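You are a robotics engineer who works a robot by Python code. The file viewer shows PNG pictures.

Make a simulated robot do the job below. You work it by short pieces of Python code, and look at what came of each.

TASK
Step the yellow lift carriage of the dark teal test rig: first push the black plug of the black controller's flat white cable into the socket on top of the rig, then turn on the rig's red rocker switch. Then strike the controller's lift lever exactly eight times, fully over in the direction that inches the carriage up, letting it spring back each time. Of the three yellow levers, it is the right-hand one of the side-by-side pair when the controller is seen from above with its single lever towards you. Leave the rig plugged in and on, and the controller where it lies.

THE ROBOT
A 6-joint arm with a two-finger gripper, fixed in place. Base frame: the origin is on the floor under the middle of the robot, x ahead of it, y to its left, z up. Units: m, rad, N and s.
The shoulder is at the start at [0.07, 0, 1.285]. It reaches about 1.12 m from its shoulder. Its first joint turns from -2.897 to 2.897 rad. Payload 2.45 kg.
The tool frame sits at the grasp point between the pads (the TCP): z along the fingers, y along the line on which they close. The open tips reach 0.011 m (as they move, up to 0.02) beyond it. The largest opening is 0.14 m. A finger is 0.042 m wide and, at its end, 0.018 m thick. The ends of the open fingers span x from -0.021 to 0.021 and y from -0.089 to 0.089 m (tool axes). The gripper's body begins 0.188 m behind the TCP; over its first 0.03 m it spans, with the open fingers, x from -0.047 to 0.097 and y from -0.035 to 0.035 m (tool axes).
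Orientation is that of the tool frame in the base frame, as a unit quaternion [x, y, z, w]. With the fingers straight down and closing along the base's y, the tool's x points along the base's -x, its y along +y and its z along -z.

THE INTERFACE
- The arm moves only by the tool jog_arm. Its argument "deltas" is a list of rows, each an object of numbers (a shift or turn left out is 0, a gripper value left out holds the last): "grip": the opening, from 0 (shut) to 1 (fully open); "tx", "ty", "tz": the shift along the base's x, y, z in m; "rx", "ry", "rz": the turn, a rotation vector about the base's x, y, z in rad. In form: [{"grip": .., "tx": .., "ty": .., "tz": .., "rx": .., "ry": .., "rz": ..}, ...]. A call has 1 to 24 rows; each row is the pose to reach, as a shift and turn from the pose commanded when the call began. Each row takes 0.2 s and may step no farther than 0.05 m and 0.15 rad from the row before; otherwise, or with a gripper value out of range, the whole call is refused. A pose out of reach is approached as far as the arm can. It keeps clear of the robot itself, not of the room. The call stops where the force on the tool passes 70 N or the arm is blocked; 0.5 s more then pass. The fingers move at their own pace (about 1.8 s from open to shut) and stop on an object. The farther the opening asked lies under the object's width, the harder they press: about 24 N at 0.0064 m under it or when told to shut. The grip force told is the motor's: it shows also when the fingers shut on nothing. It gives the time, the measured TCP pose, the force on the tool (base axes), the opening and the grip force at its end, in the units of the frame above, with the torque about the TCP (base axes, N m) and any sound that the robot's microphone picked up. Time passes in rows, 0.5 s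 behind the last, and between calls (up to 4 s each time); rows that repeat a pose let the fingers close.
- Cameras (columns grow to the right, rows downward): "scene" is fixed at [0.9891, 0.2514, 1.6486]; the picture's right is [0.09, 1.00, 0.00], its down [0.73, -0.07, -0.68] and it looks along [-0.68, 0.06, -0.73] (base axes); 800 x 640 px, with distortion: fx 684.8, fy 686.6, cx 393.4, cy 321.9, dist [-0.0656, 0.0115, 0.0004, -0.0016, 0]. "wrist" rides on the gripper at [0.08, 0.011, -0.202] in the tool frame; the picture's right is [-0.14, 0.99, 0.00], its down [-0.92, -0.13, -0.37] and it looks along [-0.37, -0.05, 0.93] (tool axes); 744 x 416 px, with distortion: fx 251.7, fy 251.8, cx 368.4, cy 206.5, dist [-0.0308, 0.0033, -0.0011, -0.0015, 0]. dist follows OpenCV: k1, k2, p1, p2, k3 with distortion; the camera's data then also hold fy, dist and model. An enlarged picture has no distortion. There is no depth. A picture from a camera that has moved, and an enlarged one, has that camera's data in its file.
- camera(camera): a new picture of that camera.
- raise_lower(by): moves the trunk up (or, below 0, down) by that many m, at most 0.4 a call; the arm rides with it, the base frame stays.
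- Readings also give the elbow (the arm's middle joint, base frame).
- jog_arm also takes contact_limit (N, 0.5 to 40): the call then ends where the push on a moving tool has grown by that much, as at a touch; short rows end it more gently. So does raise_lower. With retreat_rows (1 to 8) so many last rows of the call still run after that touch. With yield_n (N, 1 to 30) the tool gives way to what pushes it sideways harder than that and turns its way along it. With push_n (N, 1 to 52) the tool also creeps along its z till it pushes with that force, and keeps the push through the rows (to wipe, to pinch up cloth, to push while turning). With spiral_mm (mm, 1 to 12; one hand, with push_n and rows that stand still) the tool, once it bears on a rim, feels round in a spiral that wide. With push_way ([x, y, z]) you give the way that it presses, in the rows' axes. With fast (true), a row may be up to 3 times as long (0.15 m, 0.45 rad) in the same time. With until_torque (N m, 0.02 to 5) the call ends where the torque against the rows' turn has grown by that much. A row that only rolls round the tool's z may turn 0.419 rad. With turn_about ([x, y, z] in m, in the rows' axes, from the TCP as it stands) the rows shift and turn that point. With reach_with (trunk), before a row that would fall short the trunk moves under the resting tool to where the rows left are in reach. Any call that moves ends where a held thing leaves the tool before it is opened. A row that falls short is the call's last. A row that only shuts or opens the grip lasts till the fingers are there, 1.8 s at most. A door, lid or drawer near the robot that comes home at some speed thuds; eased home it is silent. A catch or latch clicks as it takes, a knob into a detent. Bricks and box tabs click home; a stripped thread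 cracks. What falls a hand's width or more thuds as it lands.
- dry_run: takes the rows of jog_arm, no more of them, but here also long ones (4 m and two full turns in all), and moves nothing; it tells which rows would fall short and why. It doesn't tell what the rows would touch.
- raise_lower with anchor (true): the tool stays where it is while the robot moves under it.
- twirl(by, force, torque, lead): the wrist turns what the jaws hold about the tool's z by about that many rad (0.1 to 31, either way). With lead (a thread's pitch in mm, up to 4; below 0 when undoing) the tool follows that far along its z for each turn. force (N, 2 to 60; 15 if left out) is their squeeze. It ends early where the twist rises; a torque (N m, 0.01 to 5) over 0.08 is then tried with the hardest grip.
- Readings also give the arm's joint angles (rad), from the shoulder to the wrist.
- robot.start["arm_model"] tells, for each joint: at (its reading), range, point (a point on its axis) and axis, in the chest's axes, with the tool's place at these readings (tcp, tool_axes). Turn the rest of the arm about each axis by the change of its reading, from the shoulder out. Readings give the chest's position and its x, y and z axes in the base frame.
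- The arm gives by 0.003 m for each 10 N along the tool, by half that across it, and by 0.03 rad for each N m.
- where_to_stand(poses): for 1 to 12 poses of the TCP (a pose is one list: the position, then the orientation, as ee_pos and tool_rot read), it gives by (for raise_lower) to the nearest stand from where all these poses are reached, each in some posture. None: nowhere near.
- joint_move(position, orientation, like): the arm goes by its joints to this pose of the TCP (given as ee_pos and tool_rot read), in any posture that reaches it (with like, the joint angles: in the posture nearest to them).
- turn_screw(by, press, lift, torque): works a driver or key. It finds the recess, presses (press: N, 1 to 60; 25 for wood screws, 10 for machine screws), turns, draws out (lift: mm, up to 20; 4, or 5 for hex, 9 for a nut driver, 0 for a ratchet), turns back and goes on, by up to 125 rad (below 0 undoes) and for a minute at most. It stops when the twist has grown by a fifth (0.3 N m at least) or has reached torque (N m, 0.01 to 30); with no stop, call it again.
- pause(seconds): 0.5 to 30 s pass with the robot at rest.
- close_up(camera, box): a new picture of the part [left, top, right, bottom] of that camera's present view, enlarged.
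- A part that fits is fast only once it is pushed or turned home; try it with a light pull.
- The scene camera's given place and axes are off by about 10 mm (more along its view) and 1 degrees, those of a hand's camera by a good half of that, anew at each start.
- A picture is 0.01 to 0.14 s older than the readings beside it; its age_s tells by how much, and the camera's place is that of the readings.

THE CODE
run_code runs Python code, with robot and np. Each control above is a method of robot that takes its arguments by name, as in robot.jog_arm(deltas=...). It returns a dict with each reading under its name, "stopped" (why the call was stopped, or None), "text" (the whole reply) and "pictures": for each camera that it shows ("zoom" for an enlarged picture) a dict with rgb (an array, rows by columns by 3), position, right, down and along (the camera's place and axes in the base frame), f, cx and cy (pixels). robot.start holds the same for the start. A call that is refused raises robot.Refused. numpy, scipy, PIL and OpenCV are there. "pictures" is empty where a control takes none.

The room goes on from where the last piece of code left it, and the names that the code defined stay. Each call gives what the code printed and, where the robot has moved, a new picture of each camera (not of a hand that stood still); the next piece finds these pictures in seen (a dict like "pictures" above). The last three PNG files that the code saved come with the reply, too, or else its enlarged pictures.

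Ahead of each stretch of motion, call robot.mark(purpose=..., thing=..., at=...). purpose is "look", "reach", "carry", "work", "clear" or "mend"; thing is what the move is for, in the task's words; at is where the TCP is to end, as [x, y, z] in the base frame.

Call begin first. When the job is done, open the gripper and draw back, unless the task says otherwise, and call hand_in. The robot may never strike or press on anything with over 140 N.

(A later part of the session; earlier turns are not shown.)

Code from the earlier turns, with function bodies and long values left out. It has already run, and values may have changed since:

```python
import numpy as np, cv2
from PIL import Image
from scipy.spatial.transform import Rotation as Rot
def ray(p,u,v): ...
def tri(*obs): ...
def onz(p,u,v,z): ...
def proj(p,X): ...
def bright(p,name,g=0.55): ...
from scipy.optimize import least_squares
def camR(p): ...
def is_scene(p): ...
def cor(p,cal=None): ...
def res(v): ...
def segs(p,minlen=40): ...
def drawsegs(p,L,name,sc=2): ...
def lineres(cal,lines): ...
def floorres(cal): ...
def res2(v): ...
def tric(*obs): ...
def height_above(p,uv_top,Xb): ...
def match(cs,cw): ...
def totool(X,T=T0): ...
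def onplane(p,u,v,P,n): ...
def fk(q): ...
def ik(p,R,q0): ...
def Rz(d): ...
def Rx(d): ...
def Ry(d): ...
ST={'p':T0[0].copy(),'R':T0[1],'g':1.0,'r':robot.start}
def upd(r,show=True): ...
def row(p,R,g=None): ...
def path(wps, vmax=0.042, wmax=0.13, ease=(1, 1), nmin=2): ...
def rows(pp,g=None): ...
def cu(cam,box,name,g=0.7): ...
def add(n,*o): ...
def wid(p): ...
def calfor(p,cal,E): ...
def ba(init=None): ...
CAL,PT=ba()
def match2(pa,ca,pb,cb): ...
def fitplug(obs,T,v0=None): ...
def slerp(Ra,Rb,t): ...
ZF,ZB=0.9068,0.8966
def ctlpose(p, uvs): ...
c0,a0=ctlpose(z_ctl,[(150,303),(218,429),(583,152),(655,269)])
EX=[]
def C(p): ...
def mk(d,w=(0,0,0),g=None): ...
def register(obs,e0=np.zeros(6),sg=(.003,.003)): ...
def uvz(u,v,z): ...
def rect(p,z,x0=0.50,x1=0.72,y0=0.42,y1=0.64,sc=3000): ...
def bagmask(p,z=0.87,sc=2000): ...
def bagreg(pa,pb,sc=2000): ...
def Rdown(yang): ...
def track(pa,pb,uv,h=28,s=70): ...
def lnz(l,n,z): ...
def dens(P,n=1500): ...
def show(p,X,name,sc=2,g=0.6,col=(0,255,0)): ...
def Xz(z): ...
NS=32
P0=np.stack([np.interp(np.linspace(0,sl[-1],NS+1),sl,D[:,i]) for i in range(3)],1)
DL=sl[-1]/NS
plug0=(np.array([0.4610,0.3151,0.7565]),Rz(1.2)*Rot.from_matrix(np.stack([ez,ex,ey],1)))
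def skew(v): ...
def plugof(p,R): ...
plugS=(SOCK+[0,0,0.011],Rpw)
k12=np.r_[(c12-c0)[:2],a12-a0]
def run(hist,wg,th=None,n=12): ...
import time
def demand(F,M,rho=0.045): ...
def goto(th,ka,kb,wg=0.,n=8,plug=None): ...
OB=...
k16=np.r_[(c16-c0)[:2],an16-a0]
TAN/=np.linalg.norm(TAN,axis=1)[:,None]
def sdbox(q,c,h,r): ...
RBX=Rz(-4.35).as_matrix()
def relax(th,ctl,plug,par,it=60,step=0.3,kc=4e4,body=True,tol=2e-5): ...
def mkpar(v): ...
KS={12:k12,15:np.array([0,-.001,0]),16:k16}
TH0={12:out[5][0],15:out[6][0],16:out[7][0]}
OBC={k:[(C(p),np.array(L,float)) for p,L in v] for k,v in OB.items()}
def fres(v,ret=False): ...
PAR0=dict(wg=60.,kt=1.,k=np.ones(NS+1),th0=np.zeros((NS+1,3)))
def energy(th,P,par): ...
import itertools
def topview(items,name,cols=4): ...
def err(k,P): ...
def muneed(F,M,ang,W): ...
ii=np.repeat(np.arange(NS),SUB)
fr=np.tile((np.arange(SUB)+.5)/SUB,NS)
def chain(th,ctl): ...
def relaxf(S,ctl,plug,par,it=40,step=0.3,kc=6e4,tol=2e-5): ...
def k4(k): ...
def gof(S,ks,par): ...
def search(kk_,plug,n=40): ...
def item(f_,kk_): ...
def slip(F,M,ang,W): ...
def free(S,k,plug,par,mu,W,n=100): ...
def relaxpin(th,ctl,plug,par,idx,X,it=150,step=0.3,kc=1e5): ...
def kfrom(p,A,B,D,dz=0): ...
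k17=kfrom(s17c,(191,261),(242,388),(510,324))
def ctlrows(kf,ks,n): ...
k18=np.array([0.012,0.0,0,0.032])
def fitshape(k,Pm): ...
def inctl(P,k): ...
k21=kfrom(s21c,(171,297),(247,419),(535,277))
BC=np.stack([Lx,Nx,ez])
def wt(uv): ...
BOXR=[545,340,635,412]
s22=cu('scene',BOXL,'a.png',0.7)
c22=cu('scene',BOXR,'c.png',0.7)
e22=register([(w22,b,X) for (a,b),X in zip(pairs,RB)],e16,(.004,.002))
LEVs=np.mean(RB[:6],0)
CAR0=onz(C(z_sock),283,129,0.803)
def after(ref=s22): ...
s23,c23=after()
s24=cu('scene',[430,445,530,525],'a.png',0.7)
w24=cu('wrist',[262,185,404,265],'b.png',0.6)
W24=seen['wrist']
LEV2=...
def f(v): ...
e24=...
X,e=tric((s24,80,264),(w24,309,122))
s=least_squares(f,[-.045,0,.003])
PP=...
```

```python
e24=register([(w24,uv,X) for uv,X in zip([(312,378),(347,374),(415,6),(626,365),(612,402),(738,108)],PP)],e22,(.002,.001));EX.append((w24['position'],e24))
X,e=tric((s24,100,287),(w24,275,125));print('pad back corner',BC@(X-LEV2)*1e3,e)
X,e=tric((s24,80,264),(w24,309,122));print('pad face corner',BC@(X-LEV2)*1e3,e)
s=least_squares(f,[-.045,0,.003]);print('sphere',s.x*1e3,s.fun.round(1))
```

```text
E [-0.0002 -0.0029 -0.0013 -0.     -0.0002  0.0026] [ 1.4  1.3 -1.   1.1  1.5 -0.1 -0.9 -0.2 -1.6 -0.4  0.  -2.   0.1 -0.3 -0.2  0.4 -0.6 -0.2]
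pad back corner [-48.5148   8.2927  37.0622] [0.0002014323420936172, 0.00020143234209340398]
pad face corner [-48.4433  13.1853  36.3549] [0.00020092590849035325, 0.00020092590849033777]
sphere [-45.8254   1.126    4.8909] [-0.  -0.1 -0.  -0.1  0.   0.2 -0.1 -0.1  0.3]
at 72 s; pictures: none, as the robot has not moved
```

```python
BOXL=[450,450,540,522]
ref=cu('scene',BOXL,'b.png',0.7)
robot.mark(purpose='work',thing='lift lever',at=(ST['p']+lnz(17,0,-2.6)).tolist())
rr=[mk(lnz(l,0,z)) for l,z in [(3,-1),(10,-1.7),(17,-2.6),(17,-2.6),(9,-1.4),(2,-1)]]
r=upd(robot.jog_arm(deltas=rr))
TRK=[(proj(C(ref),onz(C(s24),*uv,z))[0],z) for uv,z in [((657,362),.899),((640,272),.909),((392,305),.92),((445,405),.92)]]
def after():
    s_=cu('scene',BOXL,'a.png',0.7);c_=cu('scene',BOXR,'c.png',0.7)
    for nm,(uv,z) in zip(['LAMP text','lamp lever','lift lever','turn lever'],TRK):
        uv=uv.astype(int);q,sc=track(ref,s_,uv,h=30,s=110);print(nm,(BC@(onz(C(s_),*q,z)-onz(C(ref),*uv,z))*1e3).round(2),round(float(sc),2))
    im=c_['rgb'].astype(int);m=(im[...,0]>150)&(im[...,1]>90)&(im[...,1]<190)&(im[...,2]<95)&(im[...,1]>0.58*im[...,0])
    m=cv2.morphologyEx(m.astype(np.uint8),cv2.MORPH_OPEN,np.ones((3,3)))
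    n,lab,st,ce=cv2.connectedComponentsWithStats(m);k=[i for i in range(1,n) if st[i,4]>3000];yy,xx=np.nonzero(np.isin(lab,k));j=np.argmax(xx-0.6*yy)
    print('carriage corner',xx[j],yy[j],'height mm',round((height_above(c_,(xx[j],yy[j]),CAR0)[2]-0.8026)*1e3,1))
    return s_,c_
s25,c25=after()
```

```text
time_s: 73.4
ee_pos: [0.5906, 0.3379, 0.9316]
tool_rot: [0.835, -0.55, 0.003, -0.002]
ft_force: [0.6, -0.3, -1.0]
ft_torque: [0.0, 0.02, -0.02]
gripper_width: 0.0723
finger_force: 0.1
joint angles: [-0.578, 0.871, 0.0, 1.583, -0.005, 0.681, -1.396]
elbow: [0.3555, 0.1878, 1.5236]
joints allow a turn about the tool's z of: [4.363, -1.571]
trunk travel left (down, up): [-0.095, 0.135]
chest position: [0.0406, 0.0001, 1.2849]
chest axes: [[1.0, 0.0001, 0.0], [-0.0001, 1.0, 0.0001], [0.0, -0.0001, 1.0]]
LAMP text [-9.09  9.21  0.  ] 0.32
lamp lever [-7.08 -2.99  0.  ] 0.58
lift lever [ 7.96 11.4   0.  ] 0.62
turn lever [-15.13  -0.25   0.  ] 0.62
carriage corner 556 0 height mm 68.8
at 73 s; pictures: scene, wrist, b.png, a.png, c.png
```

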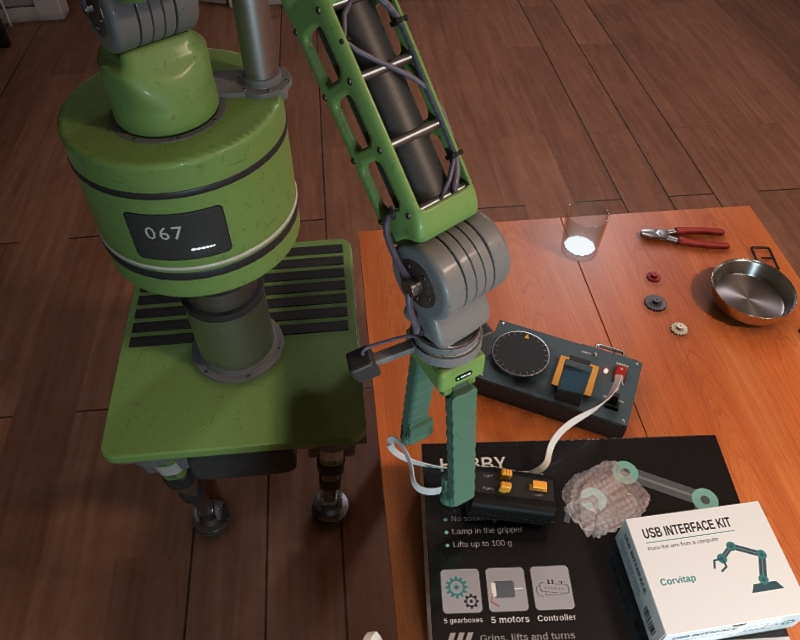

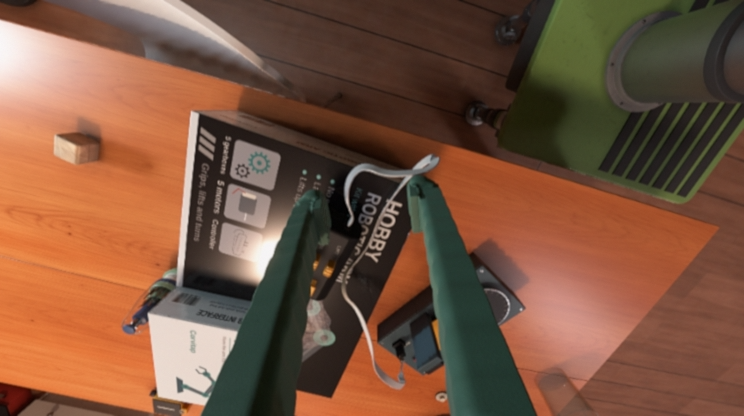

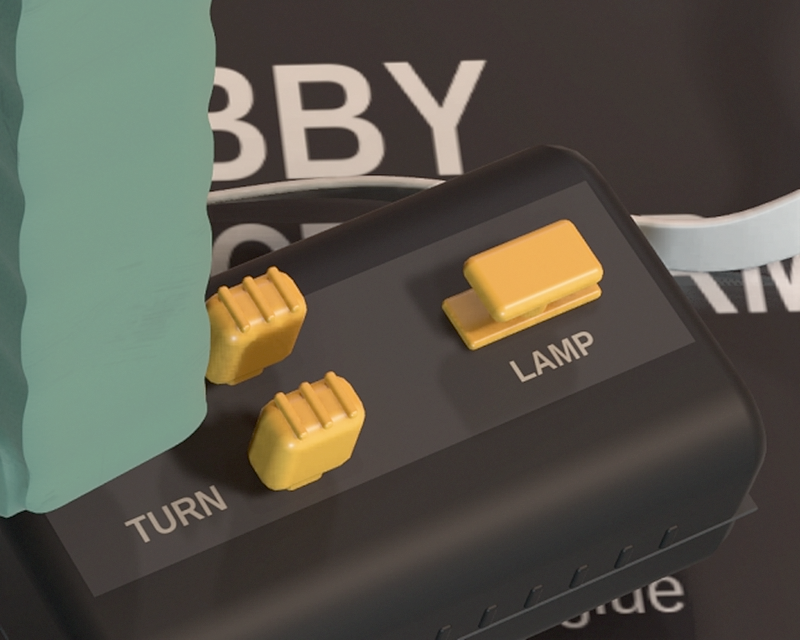

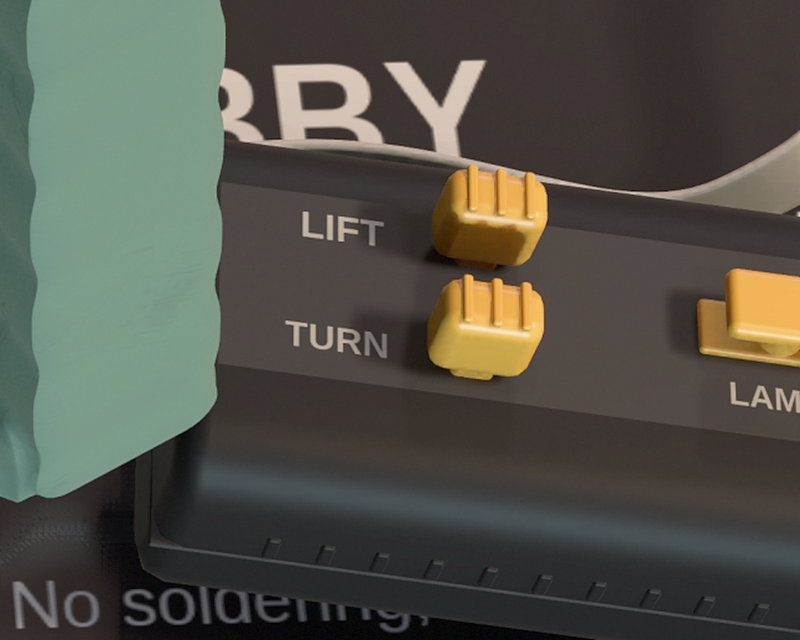

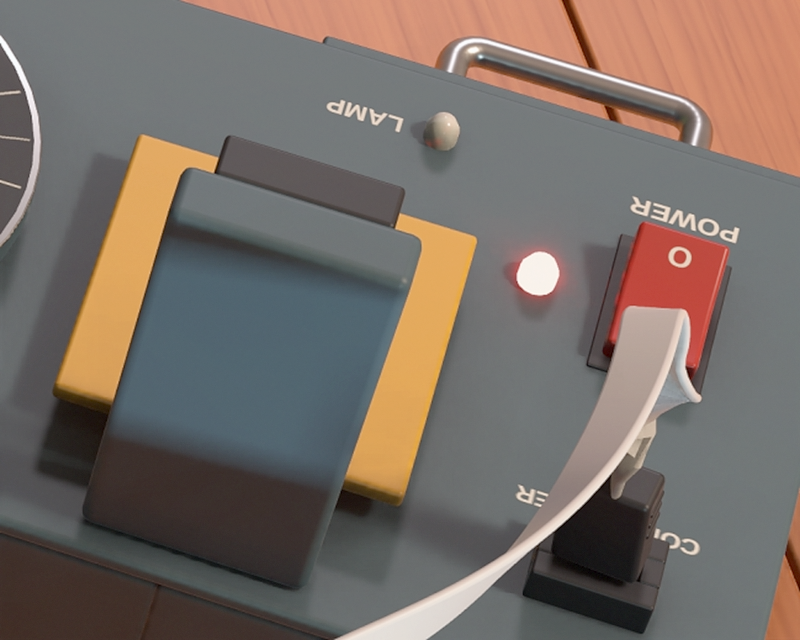

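```python
S25=seen['scene'];W25=seen['wrist'];T25=(ST['p'].copy(),ST['R'])
BOXC=[445,445,575,549]
s25c=cu('scene',BOXC,'a.png',0.6)
s25d=cu('scene',[370,350,660,582],'b.png',0.6)
w25=cu('wrist',[130,120,620,400],'c.png',0.6)
s_=robot.close_up(camera='scene',box=BOXL)['pictures']['zoom']
print(track(s25,s_,(343,230)),track(s25,s_,(340,340)))
def carriage(c_):
    q,sc=track(c22,c_,(468,254),h=14,s=120);return round((height_above(c_,q+[6,-7],CAR0)[2]-0.8028)*1e3,2),q,sc
print(carriage(c23),carriage(c25))
```

```text
(array([343.0043, 229.9991]), np.float32(0.9996033)) (array([339.9883, 340.0021]), np.float32(0.9996299))
(np.float64(0.01), array([467.9971, 254.0165]), np.float32(0.9995401)) (np.float64(2.64), array([471.2455, 245.0712]), np.float32(0.9948551))
at 73 s; pictures: a.png, b.png, c.png
```

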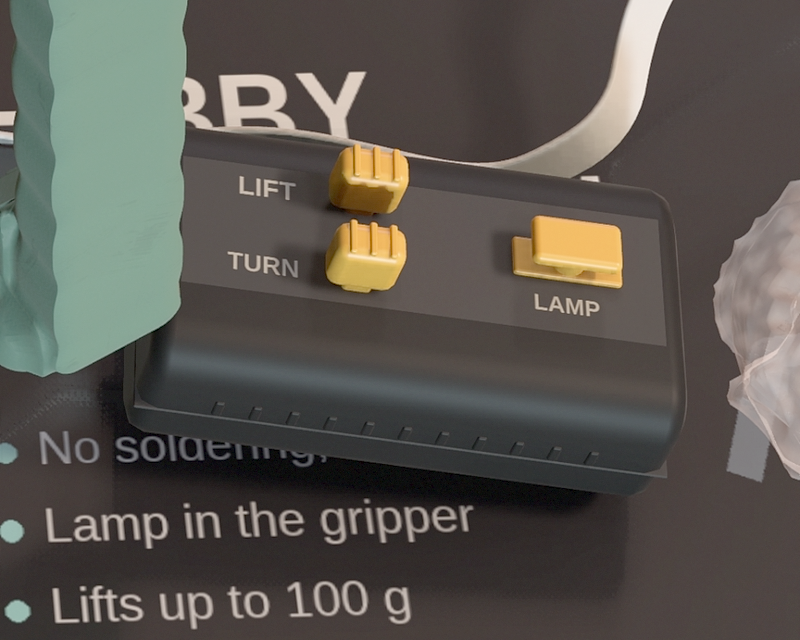

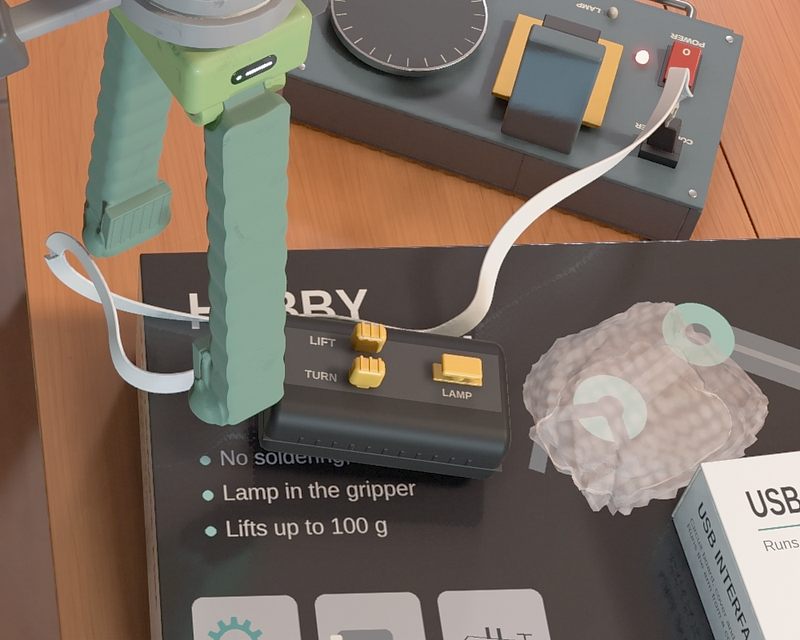

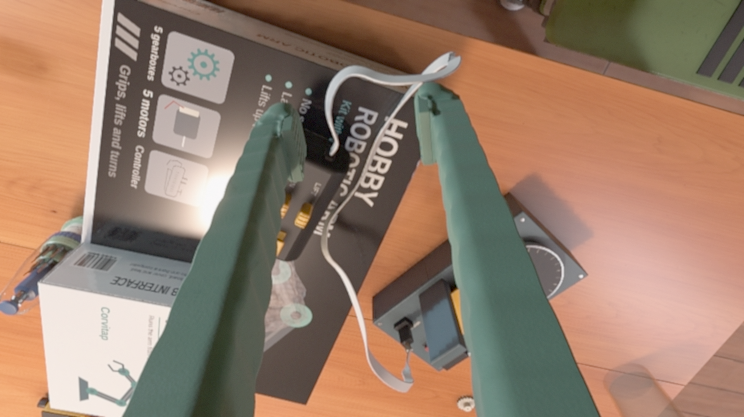

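```python
def kfrom2(p,A,B,D):
    # lamp-end panel corners (lift side, turn side) and a point on the turn-side edge
    A_=onz(C(p),*A,ZB);B_=onz(C(p),*B,ZB);D_=onz(C(p),*D,0.904);D_=onz(C(p),*D,ZB+0.1066*np.linalg.norm((D_-B_)[:2]))
    an=np.degrees(np.arctan2(*(B_-D_)[[1,0]]));c=(A_+B_)/2-0.0478*np.array([np.cos(np.radians(an)),np.sin(np.radians(an)),0])
    return np.r_[(c-c0)[:2],an-a0,0]
k25=kfrom2(s25c,(658,218),(667,346),(183,281));k24=kfrom2(s24,(687,204),(785,349),(246,577));print(k24,k25)
EX.append((W25['position'],e24))
OB[25]=[(s25d,[(190,382),(150,382),(122,365),(112,320),(95,275),(70,243),(50,252),(70,280),(110,302),(160,313),(205,319),(300,318),(400,329),(440,330),(475,310),(492,262),(520,218),(570,185),(630,150),(668,112),(680,75)]),
(w25,[(337,145),(329,115),(333,85),(352,71),(390,80),(425,75),(448,58),(458,60),(420,85),(395,115),(370,155),(350,195),(330,222),(326,250),(347,285),(362,330),(372,365),(400,386)])]
OB[24]=[(W24,[(320,180),(305,160),(305,138),(320,128),(360,133),(392,138),(400,155),(392,185),(375,220),(360,258),(345,283),(352,310),(365,350),(378,377),(398,388)]),
(S21:=seen['scene'],[(438,513),(430,528),(415,539),(400,532),(393,505),(387,478),(400,474),(425,474),(490,473),(530,476),(548,471),(555,452),(575,430),(600,413),(617,392)])]
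for k in (24,25):OBC[k]=[(C(p),np.array(L,float)) for p,L in OB[k]]
H2=[k16,k17,k18,[0.018,-0.001,0,0.017],[0.016,-0.001,0.5,0.004],k21,k24]
M2=[]
for wg in (100,170,240):
  for mu in (0.5,0.8):
    par=dict(PAR0,wg=wg,mu=mu);o12=relaxf((TH0[12],{}),k12,plugS,par,it=150,step=0.1);o15=gof(o12[0],[k12,np.r_[KS[15],.003]],par);o16=gof(o15[0],[np.r_[KS[15],.003],k16],par)
    o24=gof(o16[0],H2,par);o=o24;ds=[]
    for a,b in zip(np.linspace(0,1,6)[:-1],np.linspace(0,1,6)[1:]):
        o=gof(o[0],[k24+(k25-k24)*a,k24+(k25-k24)*b],par);ds.append(round(float(slip(o[2],o[3],(k24+(k25-k24)*b)[2],1400)[0]),2))
    print(wg,mu,'err',err(15,o15[1]),err(24,o24[1]),err(25,o[1]),'need 12,16,24',[round(float(slip(x[2],x[3],k[2],1400)[0]),2) for x,k in[(o12,k12),(o16,k16),(o24,k24)]],ds,o24[2].round(0),o24[3].round(1),o[2].round(0),o[3].round(1))
    M2.append((par,o24,o))
topview([item(x,k) for m in M2[2:4] for x,k in [(m[1],k24),(m[2],k25)]],'t6.png')
```

```text
[ 0.0109 -0.0012  2.5408  0.    ] [  0.0044   0.0311 -28.7727   0.    ]
100 0.5 err 9.8 3.2 21.1 need 12,16,24 [0.21, 0.37, 0.3] [0.31, 0.31, 0.32, 0.34, 0.35] [  2. 278. 149.] [-19.1   5.6  -8.8] [ 50. 233. 103.] [-14.1  10.4 -14.2]
100 0.8 err 3.6 6.1 19.8 need 12,16,24 [0.21, 0.43, 0.31] [0.27, 0.28, 0.3, 0.31, 0.32] [127. 317. 239.] [-21.8   9.1  -3.2] [ 96. 263. 135.] [-19.1  12.3 -10.2]
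170 0.5 err 5.0 4.5 22.4 need 12,16,24 [0.2, 0.42, 0.28] [0.29, 0.3, 0.31, 0.32, 0.33] [ 23. 276. 152.] [-17.9   7.   -6.6] [ 66. 236. 103.] [-13.5  11.3 -13. ]
170 0.8 err 3.6 7.8 18.0 need 12,16,24 [0.2, 0.42, 0.34] [0.25, 0.27, 0.29, 0.3, 0.31] [152. 339. 267.] [-23.1   9.7  -2.2] [110. 278. 139.] [-20.8  12.7  -8.4]
240 0.5 err 5.2 6.2 24.1 need 12,16,24 [0.19, 0.41, 0.27] [0.27, 0.28, 0.29, 0.3, 0.31] [ 31. 279. 149.] [-17.1   7.7  -5.4] [ 84. 238. 105.] [-13.   12.1 -11.5]
240 0.8 err 4.0 14.2 24.0 need 12,16,24 [0.19, 0.41, 0.37] [0.36, 0.36, 0.35, 0.34, 0.34] [-80. 241.  86.] [ -8.5   6.9 -15.9] [ 53. 228.  84.] [-10.4  10.6 -14.4]
at 73 s; pictures: t6.png
```

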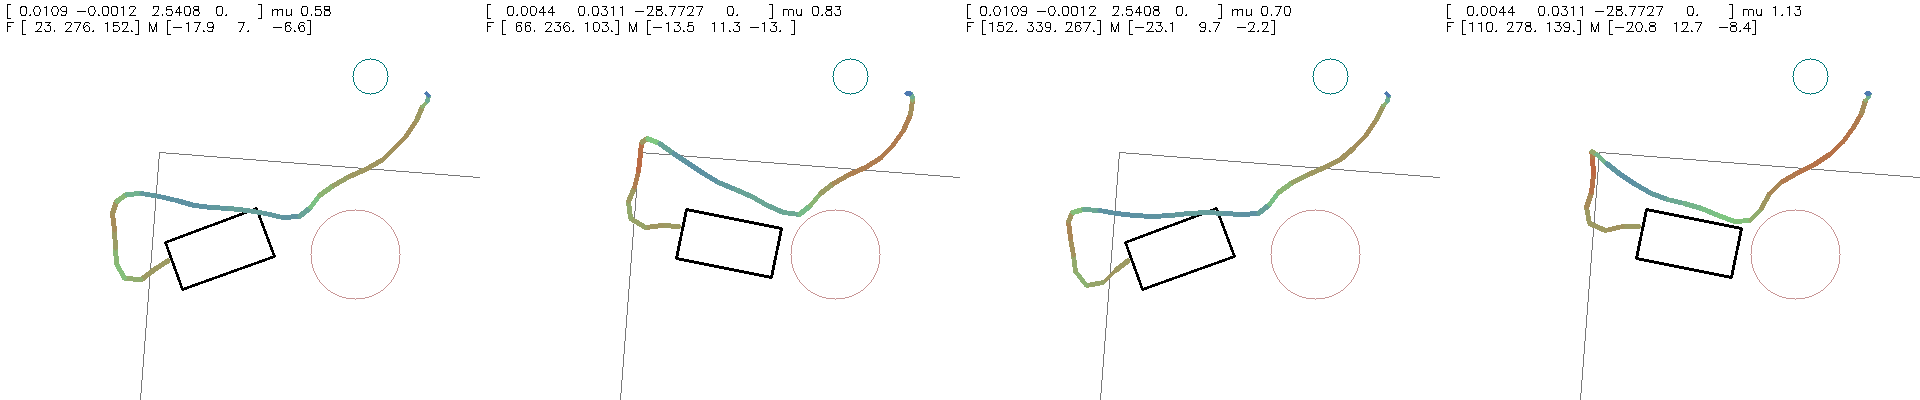

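```python
M3=[]
for par,o24,_ in [M2[0],M2[2]]:
    for mu in (1.1,1.6,3.):
        p2=dict(par,mu=mu);o=o24;ds=[]
        for a,b in zip(np.linspace(0,1,6)[:-1],np.linspace(0,1,6)[1:]):
            o=gof(o[0],[k24+(k25-k24)*a,k24+(k25-k24)*b],p2);ds.append(round(float(slip(o[2],o[3],(k24+(k25-k24)*b)[2],1400)[0]),2))
        print(par['wg'],mu,err(25,o[1]),ds,o[2].round(0),o[3].round(1));M3.append((p2,o))
P25=fitshape(25,M3[-1][1][1]);P24=fitshape(24,M2[0][1][1]);print(err(25,P25),err(24,P24));print(np.c_[P24,P25,M3[-1][1][1]][:24].round(3))
Image.fromarray(np.hstack([show(s25d,M3[-1][1][1],None,1)[:417],show(w25,M3[-1][1][1],None,1)])).save('t7.png')
```

```text
100 1.1 18.0 [0.3, 0.31, 0.31, 0.32, 0.32] [ 80. 259. 127.] [-18.7  11.4 -11.1]
100 1.6 9.3 [0.3, 0.31, 0.31, 0.32, 0.34] [ 68. 281. 133.] [-21.9  10.  -10.7]
100 3.0 7.7 [0.26, 0.3, 0.33, 0.36, 0.38] [ 22. 281. 127.] [-21.8   6.5 -12.5]
170 1.1 18.7 [0.28, 0.29, 0.3, 0.3, 0.31] [102. 268. 131.] [-19.4  12.4  -9.2]
170 1.6 10.0 [0.28, 0.28, 0.3, 0.31, 0.32] [ 91. 301. 140.] [-23.5  11.   -8.9]
170 3.0 6.8 [0.24, 0.26, 0.3, 0.33, 0.36] [ 59. 308. 139.] [-24.2   8.6 -10.4]
0.9 0.7
[[0.637 0.339 0.892 0.599 0.375 0.888 0.602 0.371 0.892]
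 [0.649 0.324 0.893 0.603 0.355 0.892 0.603 0.353 0.896]
 [0.664 0.31  0.887 0.612 0.334 0.892 0.608 0.334 0.895]
 [0.665 0.29  0.881 0.609 0.313 0.893 0.603 0.315 0.897]
 [0.649 0.28  0.885 0.593 0.304 0.898 0.586 0.309 0.901]
 [0.633 0.278 0.895 0.574 0.304 0.904 0.567 0.311 0.907]
 [0.614 0.276 0.9   0.553 0.299 0.904 0.547 0.309 0.907]
 [0.594 0.273 0.898 0.535 0.289 0.895 0.532 0.301 0.898]
 [0.579 0.275 0.883 0.531 0.282 0.878 0.533 0.294 0.879]
 [0.57  0.285 0.868 0.536 0.287 0.863 0.543 0.296 0.862]
 [0.566 0.303 0.857 0.545 0.301 0.854 0.556 0.308 0.853]
 [0.567 0.323 0.854 0.552 0.32  0.854 0.566 0.326 0.854]
 [0.569 0.344 0.854 0.558 0.34  0.856 0.573 0.344 0.857]
 [0.572 0.364 0.854 0.565 0.359 0.858 0.579 0.362 0.862]
 [0.574 0.384 0.856 0.569 0.379 0.862 0.581 0.381 0.868]
 [0.575 0.404 0.858 0.571 0.399 0.864 0.582 0.401 0.873]
 [0.577 0.424 0.858 0.576 0.418 0.866 0.584 0.42  0.878]
 [0.582 0.444 0.857 0.583 0.437 0.869 0.589 0.439 0.883]
 [0.586 0.462 0.857 0.588 0.456 0.873 0.593 0.457 0.888]
 [0.587 0.48  0.864 0.585 0.473 0.881 0.589 0.475 0.896]
 [0.577 0.49  0.876 0.571 0.485 0.888 0.574 0.486 0.901]
 [0.564 0.499 0.886 0.556 0.494 0.891 0.557 0.496 0.902]
 [0.553 0.513 0.892 0.544 0.509 0.896 0.543 0.511 0.904]
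 [0.544 0.529 0.896 0.535 0.527 0.899 0.533 0.528 0.906]]
at 73 s; pictures: t7.png
```

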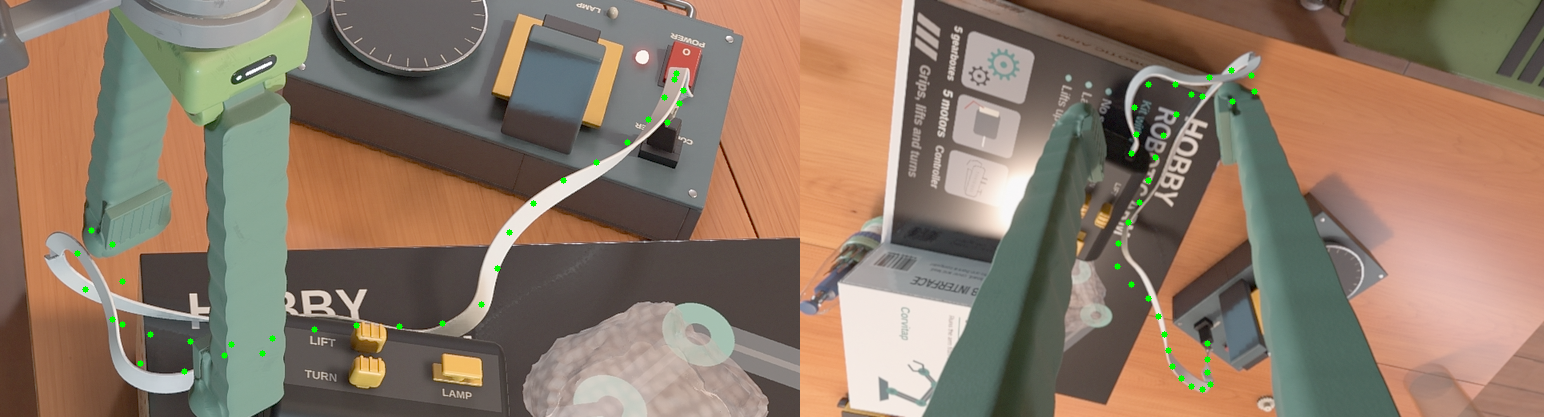

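```python
def relaxf(S,ctl,plug,par,it=40,step=0.3,kc=6e4,tol=2e-5):
    th,anc=S;anc=dict(anc);wg=par['wg'];th0=par['th0'];kt=par['kt'];mu=par['mu'];rad=0.005
    Rt=plug[1]*plug0[1].inv();pt=plug[0]+Rt.apply(P0[-1]-plug0[0]);kk=par['k']/DL
    Rc_=Rz(a0+ctl[2]).as_matrix();oc=np.r_[c0[:2]+ctl[:2],0.85+(ctl[3] if len(ctl)>3 else 0)]
    obst=[(np.array([0.519,0.327,0.85]),RBX,np.array([.145,.2,-.1]),np.array([.145,.2,.1]),0),(oc,Rc_,np.array([.006,0,-.01]),np.array([.044,.022,.06]),.003)]
    for _ in range(it):
        P,Rs=chain(th,ctl);Q=P[ii]*(1-fr[:,None])+P[ii+1]*fr[:,None];Fx=np.zeros((NS+1,3));Fx[:,2]=-wg*DL;Fb=np.zeros((NS+1,3));na={}
        H=np.diag(np.repeat(kk,3))*max(1,kt)/step
        if 'pin' in par:
            idx,X=par['pin'];d=X-P[idx];d*=min(1,0.01/np.linalg.norm(d));Fx[idx]+=2e5*d;par['fpin']=2e5*d
            Ja=-skew(P[idx]-P);Ja[idx:]=0;Ja=Ja.transpose(1,0,2).reshape(3,-1);H+=2e5*Ja.T@Ja
        for b,(o_,R_,c,h,rr_) in enumerate(obst):
            Ql=(Q-o_)@R_;sd,n=sdbox(Ql,c,h,rr_)
            for a in np.nonzero(sd<rad+0.001)[0]:
                if b==1 and ii[a]<4:continue
                fn=kc*max(0,rad-sd[a]);dd=Ql[a]-anc.get((b,a),Ql[a]);ft=-0.2*kc*(dd-n[a]*(dd@n[a]));m=np.linalg.norm(ft)
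                if m>mu*fn:ft*=mu*fn/m
                na[b,a]=Ql[a]+ft/kc/0.2;ff=R_@(fn*n[a]+ft)
                for j,w_ in((ii[a],1-fr[a]),(ii[a]+1,fr[a])):
                    Fx[j]+=w_*ff
                    if b:Fb[j]+=w_*ff
                Ja=-skew(Q[a]-P);Ja[ii[a]+1:]=0;Ja=Ja.transpose(1,0,2).reshape(3,-1);nw=R_@n[a]
                H+=kc*Ja.T@((0.2 if fn>0 and mu>0 else 0.0)*np.eye(3)+0.9*np.outer(nw,nw))@Ja
        Fs=np.cumsum(Fx[::-1],0)[::-1];Ms=np.cumsum(np.cross(P,Fx)[::-1],0)[::-1]-np.cross(P,Fs)
        q=th-th0;tq=kk[:,None]*(q+(kt-1)*(q*TAN).sum(1)[:,None]*TAN)
        g=(Ms-np.einsum('nij,nj->ni',Rs[:-1],tq)).ravel()
        J=np.vstack([np.hstack(list(-skew(P[-1]-P))),np.tile(np.eye(3),NS+1)])
        e=np.r_[pt-P[-1],(Rt*Rot.from_matrix(Rs[-1]).inv()).as_rotvec()]
        sol=np.linalg.solve(np.block([[H,-J.T],[J,np.zeros((6,6))]]),np.r_[g,e]);dw=sol[:-6].reshape(-1,3);lam=sol[-6:]
        th=(Rot.from_rotvec(np.einsum('nji,nj->ni',Rs[:-1],dw))*Rot.from_rotvec(th)).as_rotvec();anc=na
        if np.abs(dw).max()<tol:break
    cc=oc+Rc_@[0.003,0,0];Fe=Fx-Fb
    return (th,anc),P,lam[:3]+Fe.sum(0),lam[3:]+np.cross(P[-1]-cc,lam[:3])+np.cross(P-cc,Fe).sum(0)
def need(o,k):return round(float(slip(o[2],o[3],k[2],1400)[0]),2)
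best=None
for X in itertools.product([0.548,0.554,0.56],[0.312,0.318,0.324],[0.854]):
    par=dict(PAR0,wg=150,mu=0.0,pin=(11,np.array(X)));o=relaxf((M3[-1][1][0][0],{}),k25,plugS,par,it=200);e=err(25,o[1]);print(X,e,need(o,k25),o[2].round(0),o[3].round(1),par['fpin'].round(0))
    if best is None or e<best[0]:best=(e,par,o)
parP=dict(best[1],mu=0.6);parN=dict(PAR0,wg=150,mu=0.6);o25=best[2]
for mid in [[],[[0.03,0.0,10,0.003]]]:
  for fin in [[0.01,0,3],[0.01,0.02,0],[0.0,0.02,0],[-0.01,0.02,0],[0.01,0.02,12],[0.0,0.02,12],[-0.01,0.02,12],[0.01,0.02,20],[0.0,0.0,12],[-.015,0.01,5]]:
    oa=gof(o25[0],[k25]+mid+[fin],parP);ob=gof(o25[0],[k25]+mid+[fin],parN)
    print(mid,fin,'caught',need(oa,fin),'free',need(ob,fin),[free(ob[0],fin,plugS,parN,m,1400,n=80)[1][:3].round(3).tolist() for m in (0.2,0.24)])
```

```text
(0.548, 0.312, 0.854) 7.3 0.37 [ -5. 226.  89.] [-16.5   5.8 -14.7] [ 19. -41. -26.]
(0.548, 0.318, 0.854) 6.0 0.36 [ 15. 243.  99.] [-18.    7.  -13.7] [ 36.   0. -30.]
(0.548, 0.324, 0.854) 6.3 0.35 [ 36. 259. 109.] [-19.3   8.2 -12.5] [ 53.  19. -30.]
(0.554, 0.312, 0.854) 7.1 0.37 [  4. 243.  95.] [-17.9   6.  -14. ] [ 32. -24.  20.]
(0.554, 0.318, 0.854) 5.5 0.36 [ 24. 260. 106.] [-19.4   7.1 -12.9] [48. 14. 14.]
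(0.554, 0.324, 0.854) 5.5 0.35 [ 45. 275. 117.] [-20.8   8.4 -11.7] [65. 41.  7.]
(0.56, 0.312, 0.854) 7.3 0.37 [ 10. 259. 101.] [-19.2   6.  -13.3] [43. -5. 60.]
(0.56, 0.318, 0.854) 6.0 0.36 [ 29. 275. 114.] [-20.8   7.1 -12.3] [57. 25. 56.]
(0.56, 0.324, 0.854) 5.6 0.35 [ 49. 289. 126.] [-22.3   8.3 -11.2] [74. 65. 30.]
[] [0.01, 0, 3] caught 0.39 free 0.32 [[-0.015, 0.054, -76.708], [-0.015, 0.05, -71.634]]
[] [0.01, 0.02, 0] caught 0.43 free 0.34 [[-0.019, 0.067, -74.401], [-0.017, 0.061, -66.574]]
[] [0.0, 0.02, 0] caught 0.38 free 0.38 [[-0.026, 0.065, -71.502], [-0.025, 0.059, -63.138]]
[] [-0.01, 0.02, 0] caught 0.42 free 0.46 [[-0.034, 0.061, -66.896], [-0.032, 0.056, -58.896]]
[] [0.01, 0.02, 12] caught 0.54 free 0.34 [[-0.016, 0.073, -68.814], [-0.015, 0.069, -63.71]]
[] [0.0, 0.02, 12] caught 0.4 free 0.36 [[-0.024, 0.071, -67.246], [-0.022, 0.066, -61.151]]
[] [-0.01, 0.02, 12] caught 0.32 free 0.42 [[-0.031, 0.068, -65.242], [-0.029, 0.063, -58.621]]
[] [0.01, 0.02, 20] caught 0.64 free 0.36 [[-0.013, 0.075, -62.591], [-0.011, 0.07, -55.424]]
[] [0.0, 0.0, 12] caught 0.36 free 0.33 [[-0.021, 0.057, -69.22], [-0.02, 0.054, -64.897]]
[] [-0.015, 0.01, 5] caught 0.35 free 0.52 [[-0.038, 0.053, -65.993], [-0.036, 0.047, -56.975]]
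[[0.03, 0.0, 10, 0.003]] [0.01, 0, 3] caught 0.33 free 0.28 [[-0.01, 0.06, -75.622], [-0.009, 0.056, -71.24]]
[[0.03, 0.0, 10, 0.003]] [0.01, 0.02, 0] caught 0.33 free 0.27 [[-0.01, 0.074, -75.301], [-0.01, 0.069, -68.407]]
[[0.03, 0.0, 10, 0.003]] [0.0, 0.02, 0] caught 0.29 free 0.24 [[-0.016, 0.074, -73.068], [0.0, 0.02, -0.357]]
[[0.03, 0.0, 10, 0.003]] [-0.01, 0.02, 0] caught 0.23 free 0.23 [[-0.022, 0.07, -67.985], [-0.01, 0.02, 0.0]]
[[0.03, 0.0, 10, 0.003]] [0.01, 0.02, 12] caught 0.48 free 0.26 [[-0.009, 0.077, -67.883], [0.011, 0.021, 9.965]]
[[0.03, 0.0, 10, 0.003]] [0.0, 0.02, 12] caught 0.38 free 0.29 [[-0.013, 0.073, -61.224], [0.001, 0.021, 10.802]]
[[0.03, 0.0, 10, 0.003]] [-0.01, 0.02, 12] caught 0.27 free 0.31 [[-0.019, 0.068, -55.597], [-0.009, 0.021, 9.67]]
[[0.03, 0.0, 10, 0.003]] [0.01, 0.02, 20] caught 0.61 free 0.33 [[-0.008, 0.077, -61.006], [0.011, 0.023, 15.374]]
[[0.03, 0.0, 10, 0.003]] [0.0, 0.0, 12] caught 0.34 free 0.38 [[-0.014, 0.059, -66.432], [0.002, 0.004, 6.745]]
[[0.03, 0.0, 10, 0.003]] [-0.015, 0.01, 5] caught 0.24 free 0.3 [[-0.026, 0.062, -66.142], [-0.014, 0.011, 3.587]]
at 73 s; pictures: none, as the robot has not moved
```

```python
t=time.time();items=[]
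for pre_ in [[[0.012,0.0,0,0.032],[0.02,-0.002,0,0.002]],[[0.025,-0.005,5,0.032],[0.033,-0.005,5,0.002]]]:
    bases=[]
    for wg,mu in [(100,0.5),(170,0.5),(150,0.8)]:
        par=dict(PAR0,wg=wg,mu=mu);bases.append((par,gof(o25[0],[k25]+pre_,par)))
    items.append(item(bases[1][1],pre_[-1]))
    for fin in [[0.005,0.005,3],[-0.005,0.008,0],[-0.012,0.012,0],[-0.005,0.01,8],[-0.02,0.012,0],[-.008,0.022,0]]:
        line=[]
        for par,o in bases:
            o2=gof(o[0],[pre_[-1],fin],par);ms=None
            for m in (0.19,0.22,0.25,0.28,0.32):
                if free(o2[0],fin,plugS,par,m,1400,n=50)[1][2]>fin[2]-8:ms=m;break
            line.append((need(o2,fin),ms))
            if par is bases[1][0] and fin in ([-0.005,0.008,0],[-0.012,0.012,0],[-0.02,0.012,0]):items.append(item(o2,fin))
        print(pre_[-1],fin,line)
topview(items,'t8.png');print(time.time()-t)
```

```text
[0.02, -0.002, 0, 0.002] [0.005, 0.005, 3] [(0.28, 0.28), (0.28, 0.28), (0.25, 0.22)]
[0.02, -0.002, 0, 0.002] [-0.005, 0.008, 0] [(0.27, 0.28), (0.25, 0.25), (0.23, 0.22)]
[0.02, -0.002, 0, 0.002] [-0.012, 0.012, 0] [(0.25, 0.25), (0.24, 0.25), (0.23, 0.22)]
[0.02, -0.002, 0, 0.002] [-0.005, 0.01, 8] [(0.28, 0.28), (0.28, 0.25), (0.25, 0.22)]
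[0.02, -0.002, 0, 0.002] [-0.02, 0.012, 0] [(0.25, 0.25), (0.24, 0.25), (0.23, 0.22)]
[0.02, -0.002, 0, 0.002] [-0.008, 0.022, 0] [(0.24, 0.25), (0.23, 0.25), (0.22, 0.22)]
[0.033, -0.005, 5, 0.002] [0.005, 0.005, 3] [(0.26, 0.28), (0.25, 0.25), (0.23, 0.22)]
[0.033, -0.005, 5, 0.002] [-0.005, 0.008, 0] [(0.25, 0.25), (0.24, 0.25), (0.23, 0.22)]
[0.033, -0.005, 5, 0.002] [-0.012, 0.012, 0] [(0.24, 0.25), (0.24, 0.25), (0.23, 0.22)]
[0.033, -0.005, 5, 0.002] [-0.005, 0.01, 8] [(0.25, 0.25), (0.27, 0.25), (0.24, 0.19)]
[0.033, -0.005, 5, 0.002] [-0.02, 0.012, 0] [(0.24, 0.25), (0.25, 0.25), (0.23, 0.19)]
[0.033, -0.005, 5, 0.002] [-0.008, 0.022, 0] [(0.24, 0.25), (0.24, 0.25), (0.22, 0.22)]
23.363007307052612
at 73 s; pictures: t8.png
```

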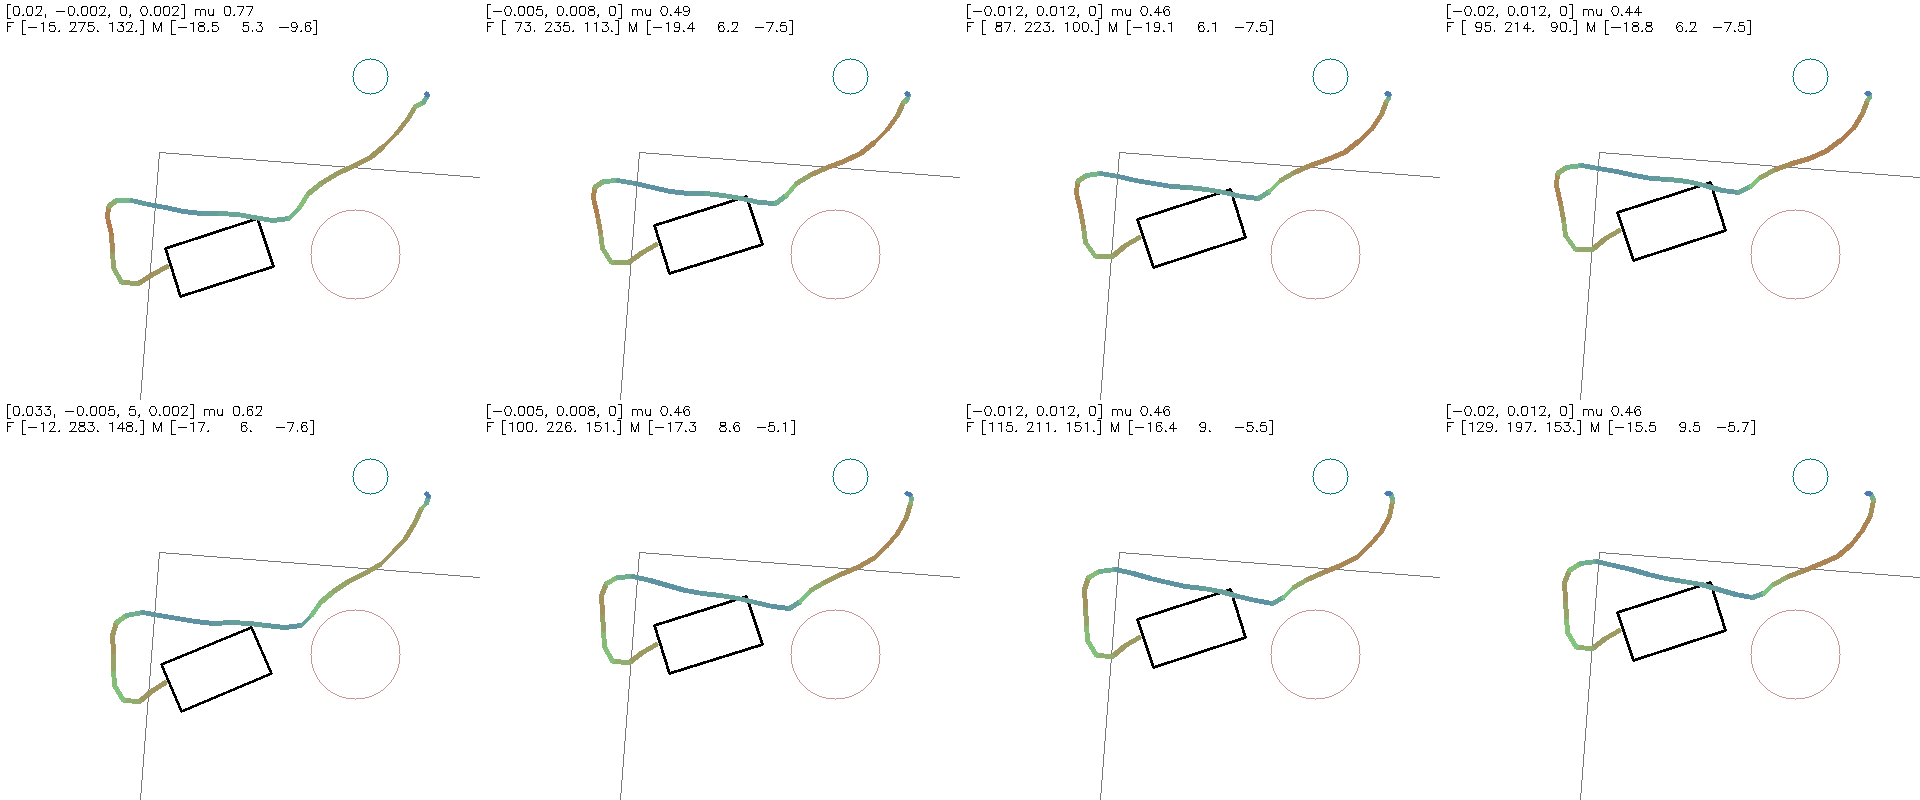

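```python
a25=a0+k25[2];l25=np.array([np.cos(np.radians(a25)),np.sin(np.radians(a25)),0])
gp=np.r_[c0[:2]+k25[:2]+[0.0015,0.0047],0.8955]-0.002*l25;Rc=Rdown(a25+90)
robot.mark(purpose='mend',thing='black controller',at=gp.tolist())
p0=ST['p'].copy();R0=ST['R']
pp=path([(p0+(gp-p0)*[.05,.05,0]+[0,0,0.016],slerp(R0,Rc,.05)),(p0+(gp-p0)*[.45,.45,0]+[0,0,0.024],slerp(R0,Rc,.5)),(np.r_[(gp*.96+p0*.04)[:2],0.945],slerp(R0,Rc,.97)),(gp+[0,0,0.028],Rc),(gp,Rc)],vmax=0.022,wmax=0.11)
r=upd(robot.jog_arm(deltas=rows(pp)))
T26=(ST['p'].copy(),ST['R'])
s26=cu('scene',[370,350,660,582],'a.png',0.6)
w26=cu('wrist',[240,110,510,270],'b.png',0.6)
```

```text
time_s: 76.0
ee_pos: [0.6234, 0.4286, 0.8945]
tool_rot: [-0.637, 0.771, 0.002, -0.002]
ft_force: [0.4, 1.0, -0.2]
ft_torque: [0.02, -0.01, -0.01]
gripper_width: 0.0723
finger_force: 0.1
joint angles: [-0.66, 1.094, 0.0, 1.208, 0.007, 0.843, -0.726]
elbow: [0.3753, 0.2396, 1.4385]
joints allow a turn about the tool's z of: [3.665, -2.269]
trunk travel left (down, up): [-0.095, 0.135]
chest position: [0.0406, 0.0004, 1.2849]
chest axes: [[1.0, 0.0, 0.0], [0.0, 1.0, -0.0002], [0.0, 0.0002, 1.0]]
at 76 s; pictures: scene, wrist, a.png, b.png
```

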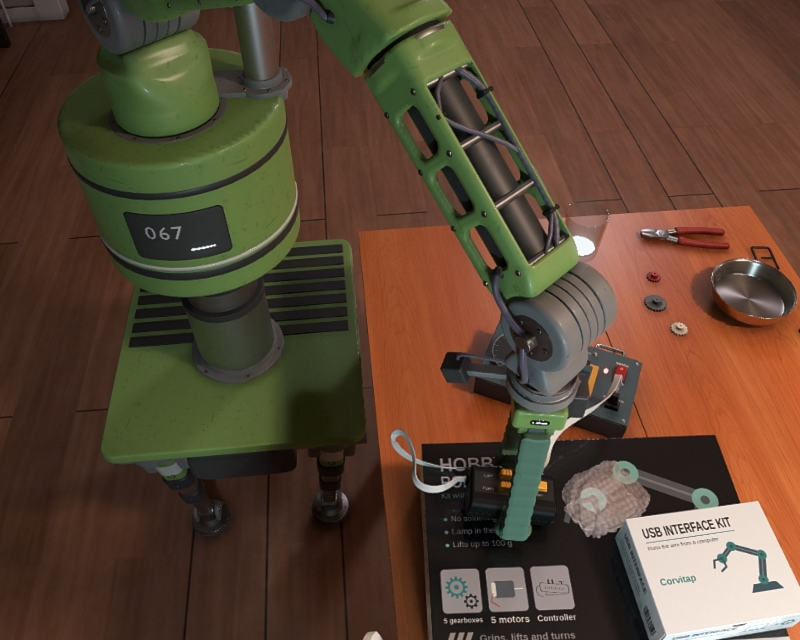

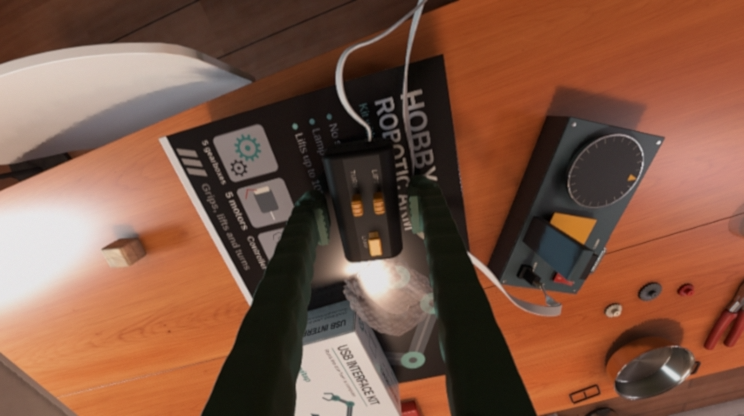

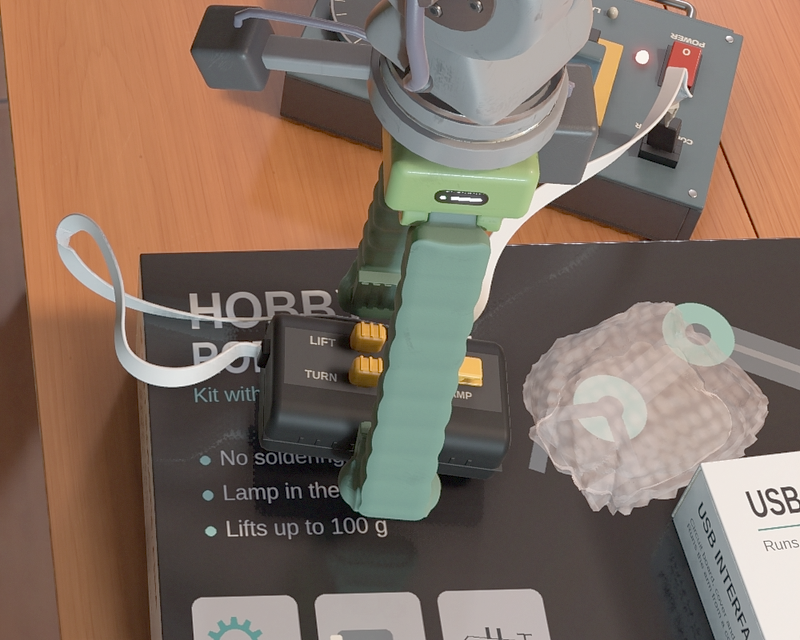

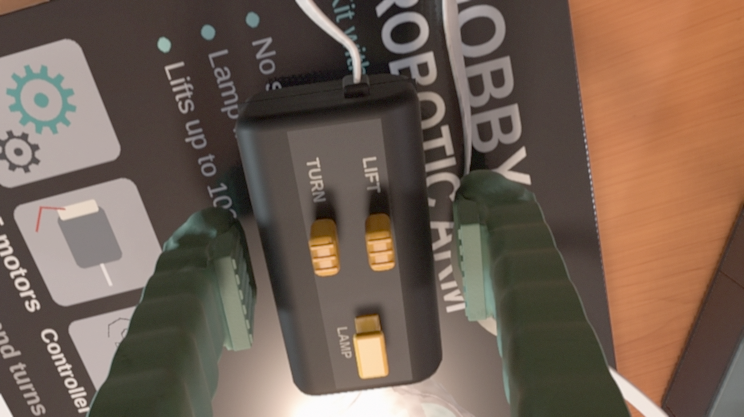

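```python
r=upd(robot.jog_arm(deltas=[mk([0,0,0],g=0.32)]),False);print(r['gripper_width'],r['finger_force'])
Z26=ST['p'][2]
k27=np.array([0.02,-0.004,3,0.032])
robot.mark(purpose='mend',thing='black controller',at=[c0[0]-0.002,c0[1]+0.011,0.8945])
assert 0.056<r['gripper_width']<0.062
r=upd(robot.jog_arm(deltas=ctlrows(k25,[k25+[0.001,-0.006,2,0.012],k27],13)))
T27=(ST['p'].copy(),ST['R'])
s27=cu('scene',[370,350,660,582],'a.png',0.6)
w27=cu('wrist',[200,50,700,330],'b.png',0.6)
```

```text
0.0579 23.9
time_s: 80.0
ee_pos: [0.6381, 0.3932, 0.9258]
tool_rot: [0.823, -0.569, -0.002, 0.001]
ft_force: [-1.1, -0.9, -1.6]
ft_torque: [-0.01, -0.01, -0.01]
gripper_width: 0.0579
finger_force: 23.8
joint angles: [-0.606, 1.025, 0.0, 1.258, 0.005, 0.864, -1.33]
elbow: [0.3796, 0.2165, 1.4645]
joints allow a turn about the tool's z of: [4.189, -1.571]
trunk travel left (down, up): [-0.095, 0.135]
chest position: [0.0405, 0.0001, 1.2849]
chest axes: [[1.0, 0.0, 0.0001], [0.0, 1.0, 0.0], [-0.0001, 0.0, 1.0]]
at 80 s; pictures: scene, wrist, a.png, b.png
```

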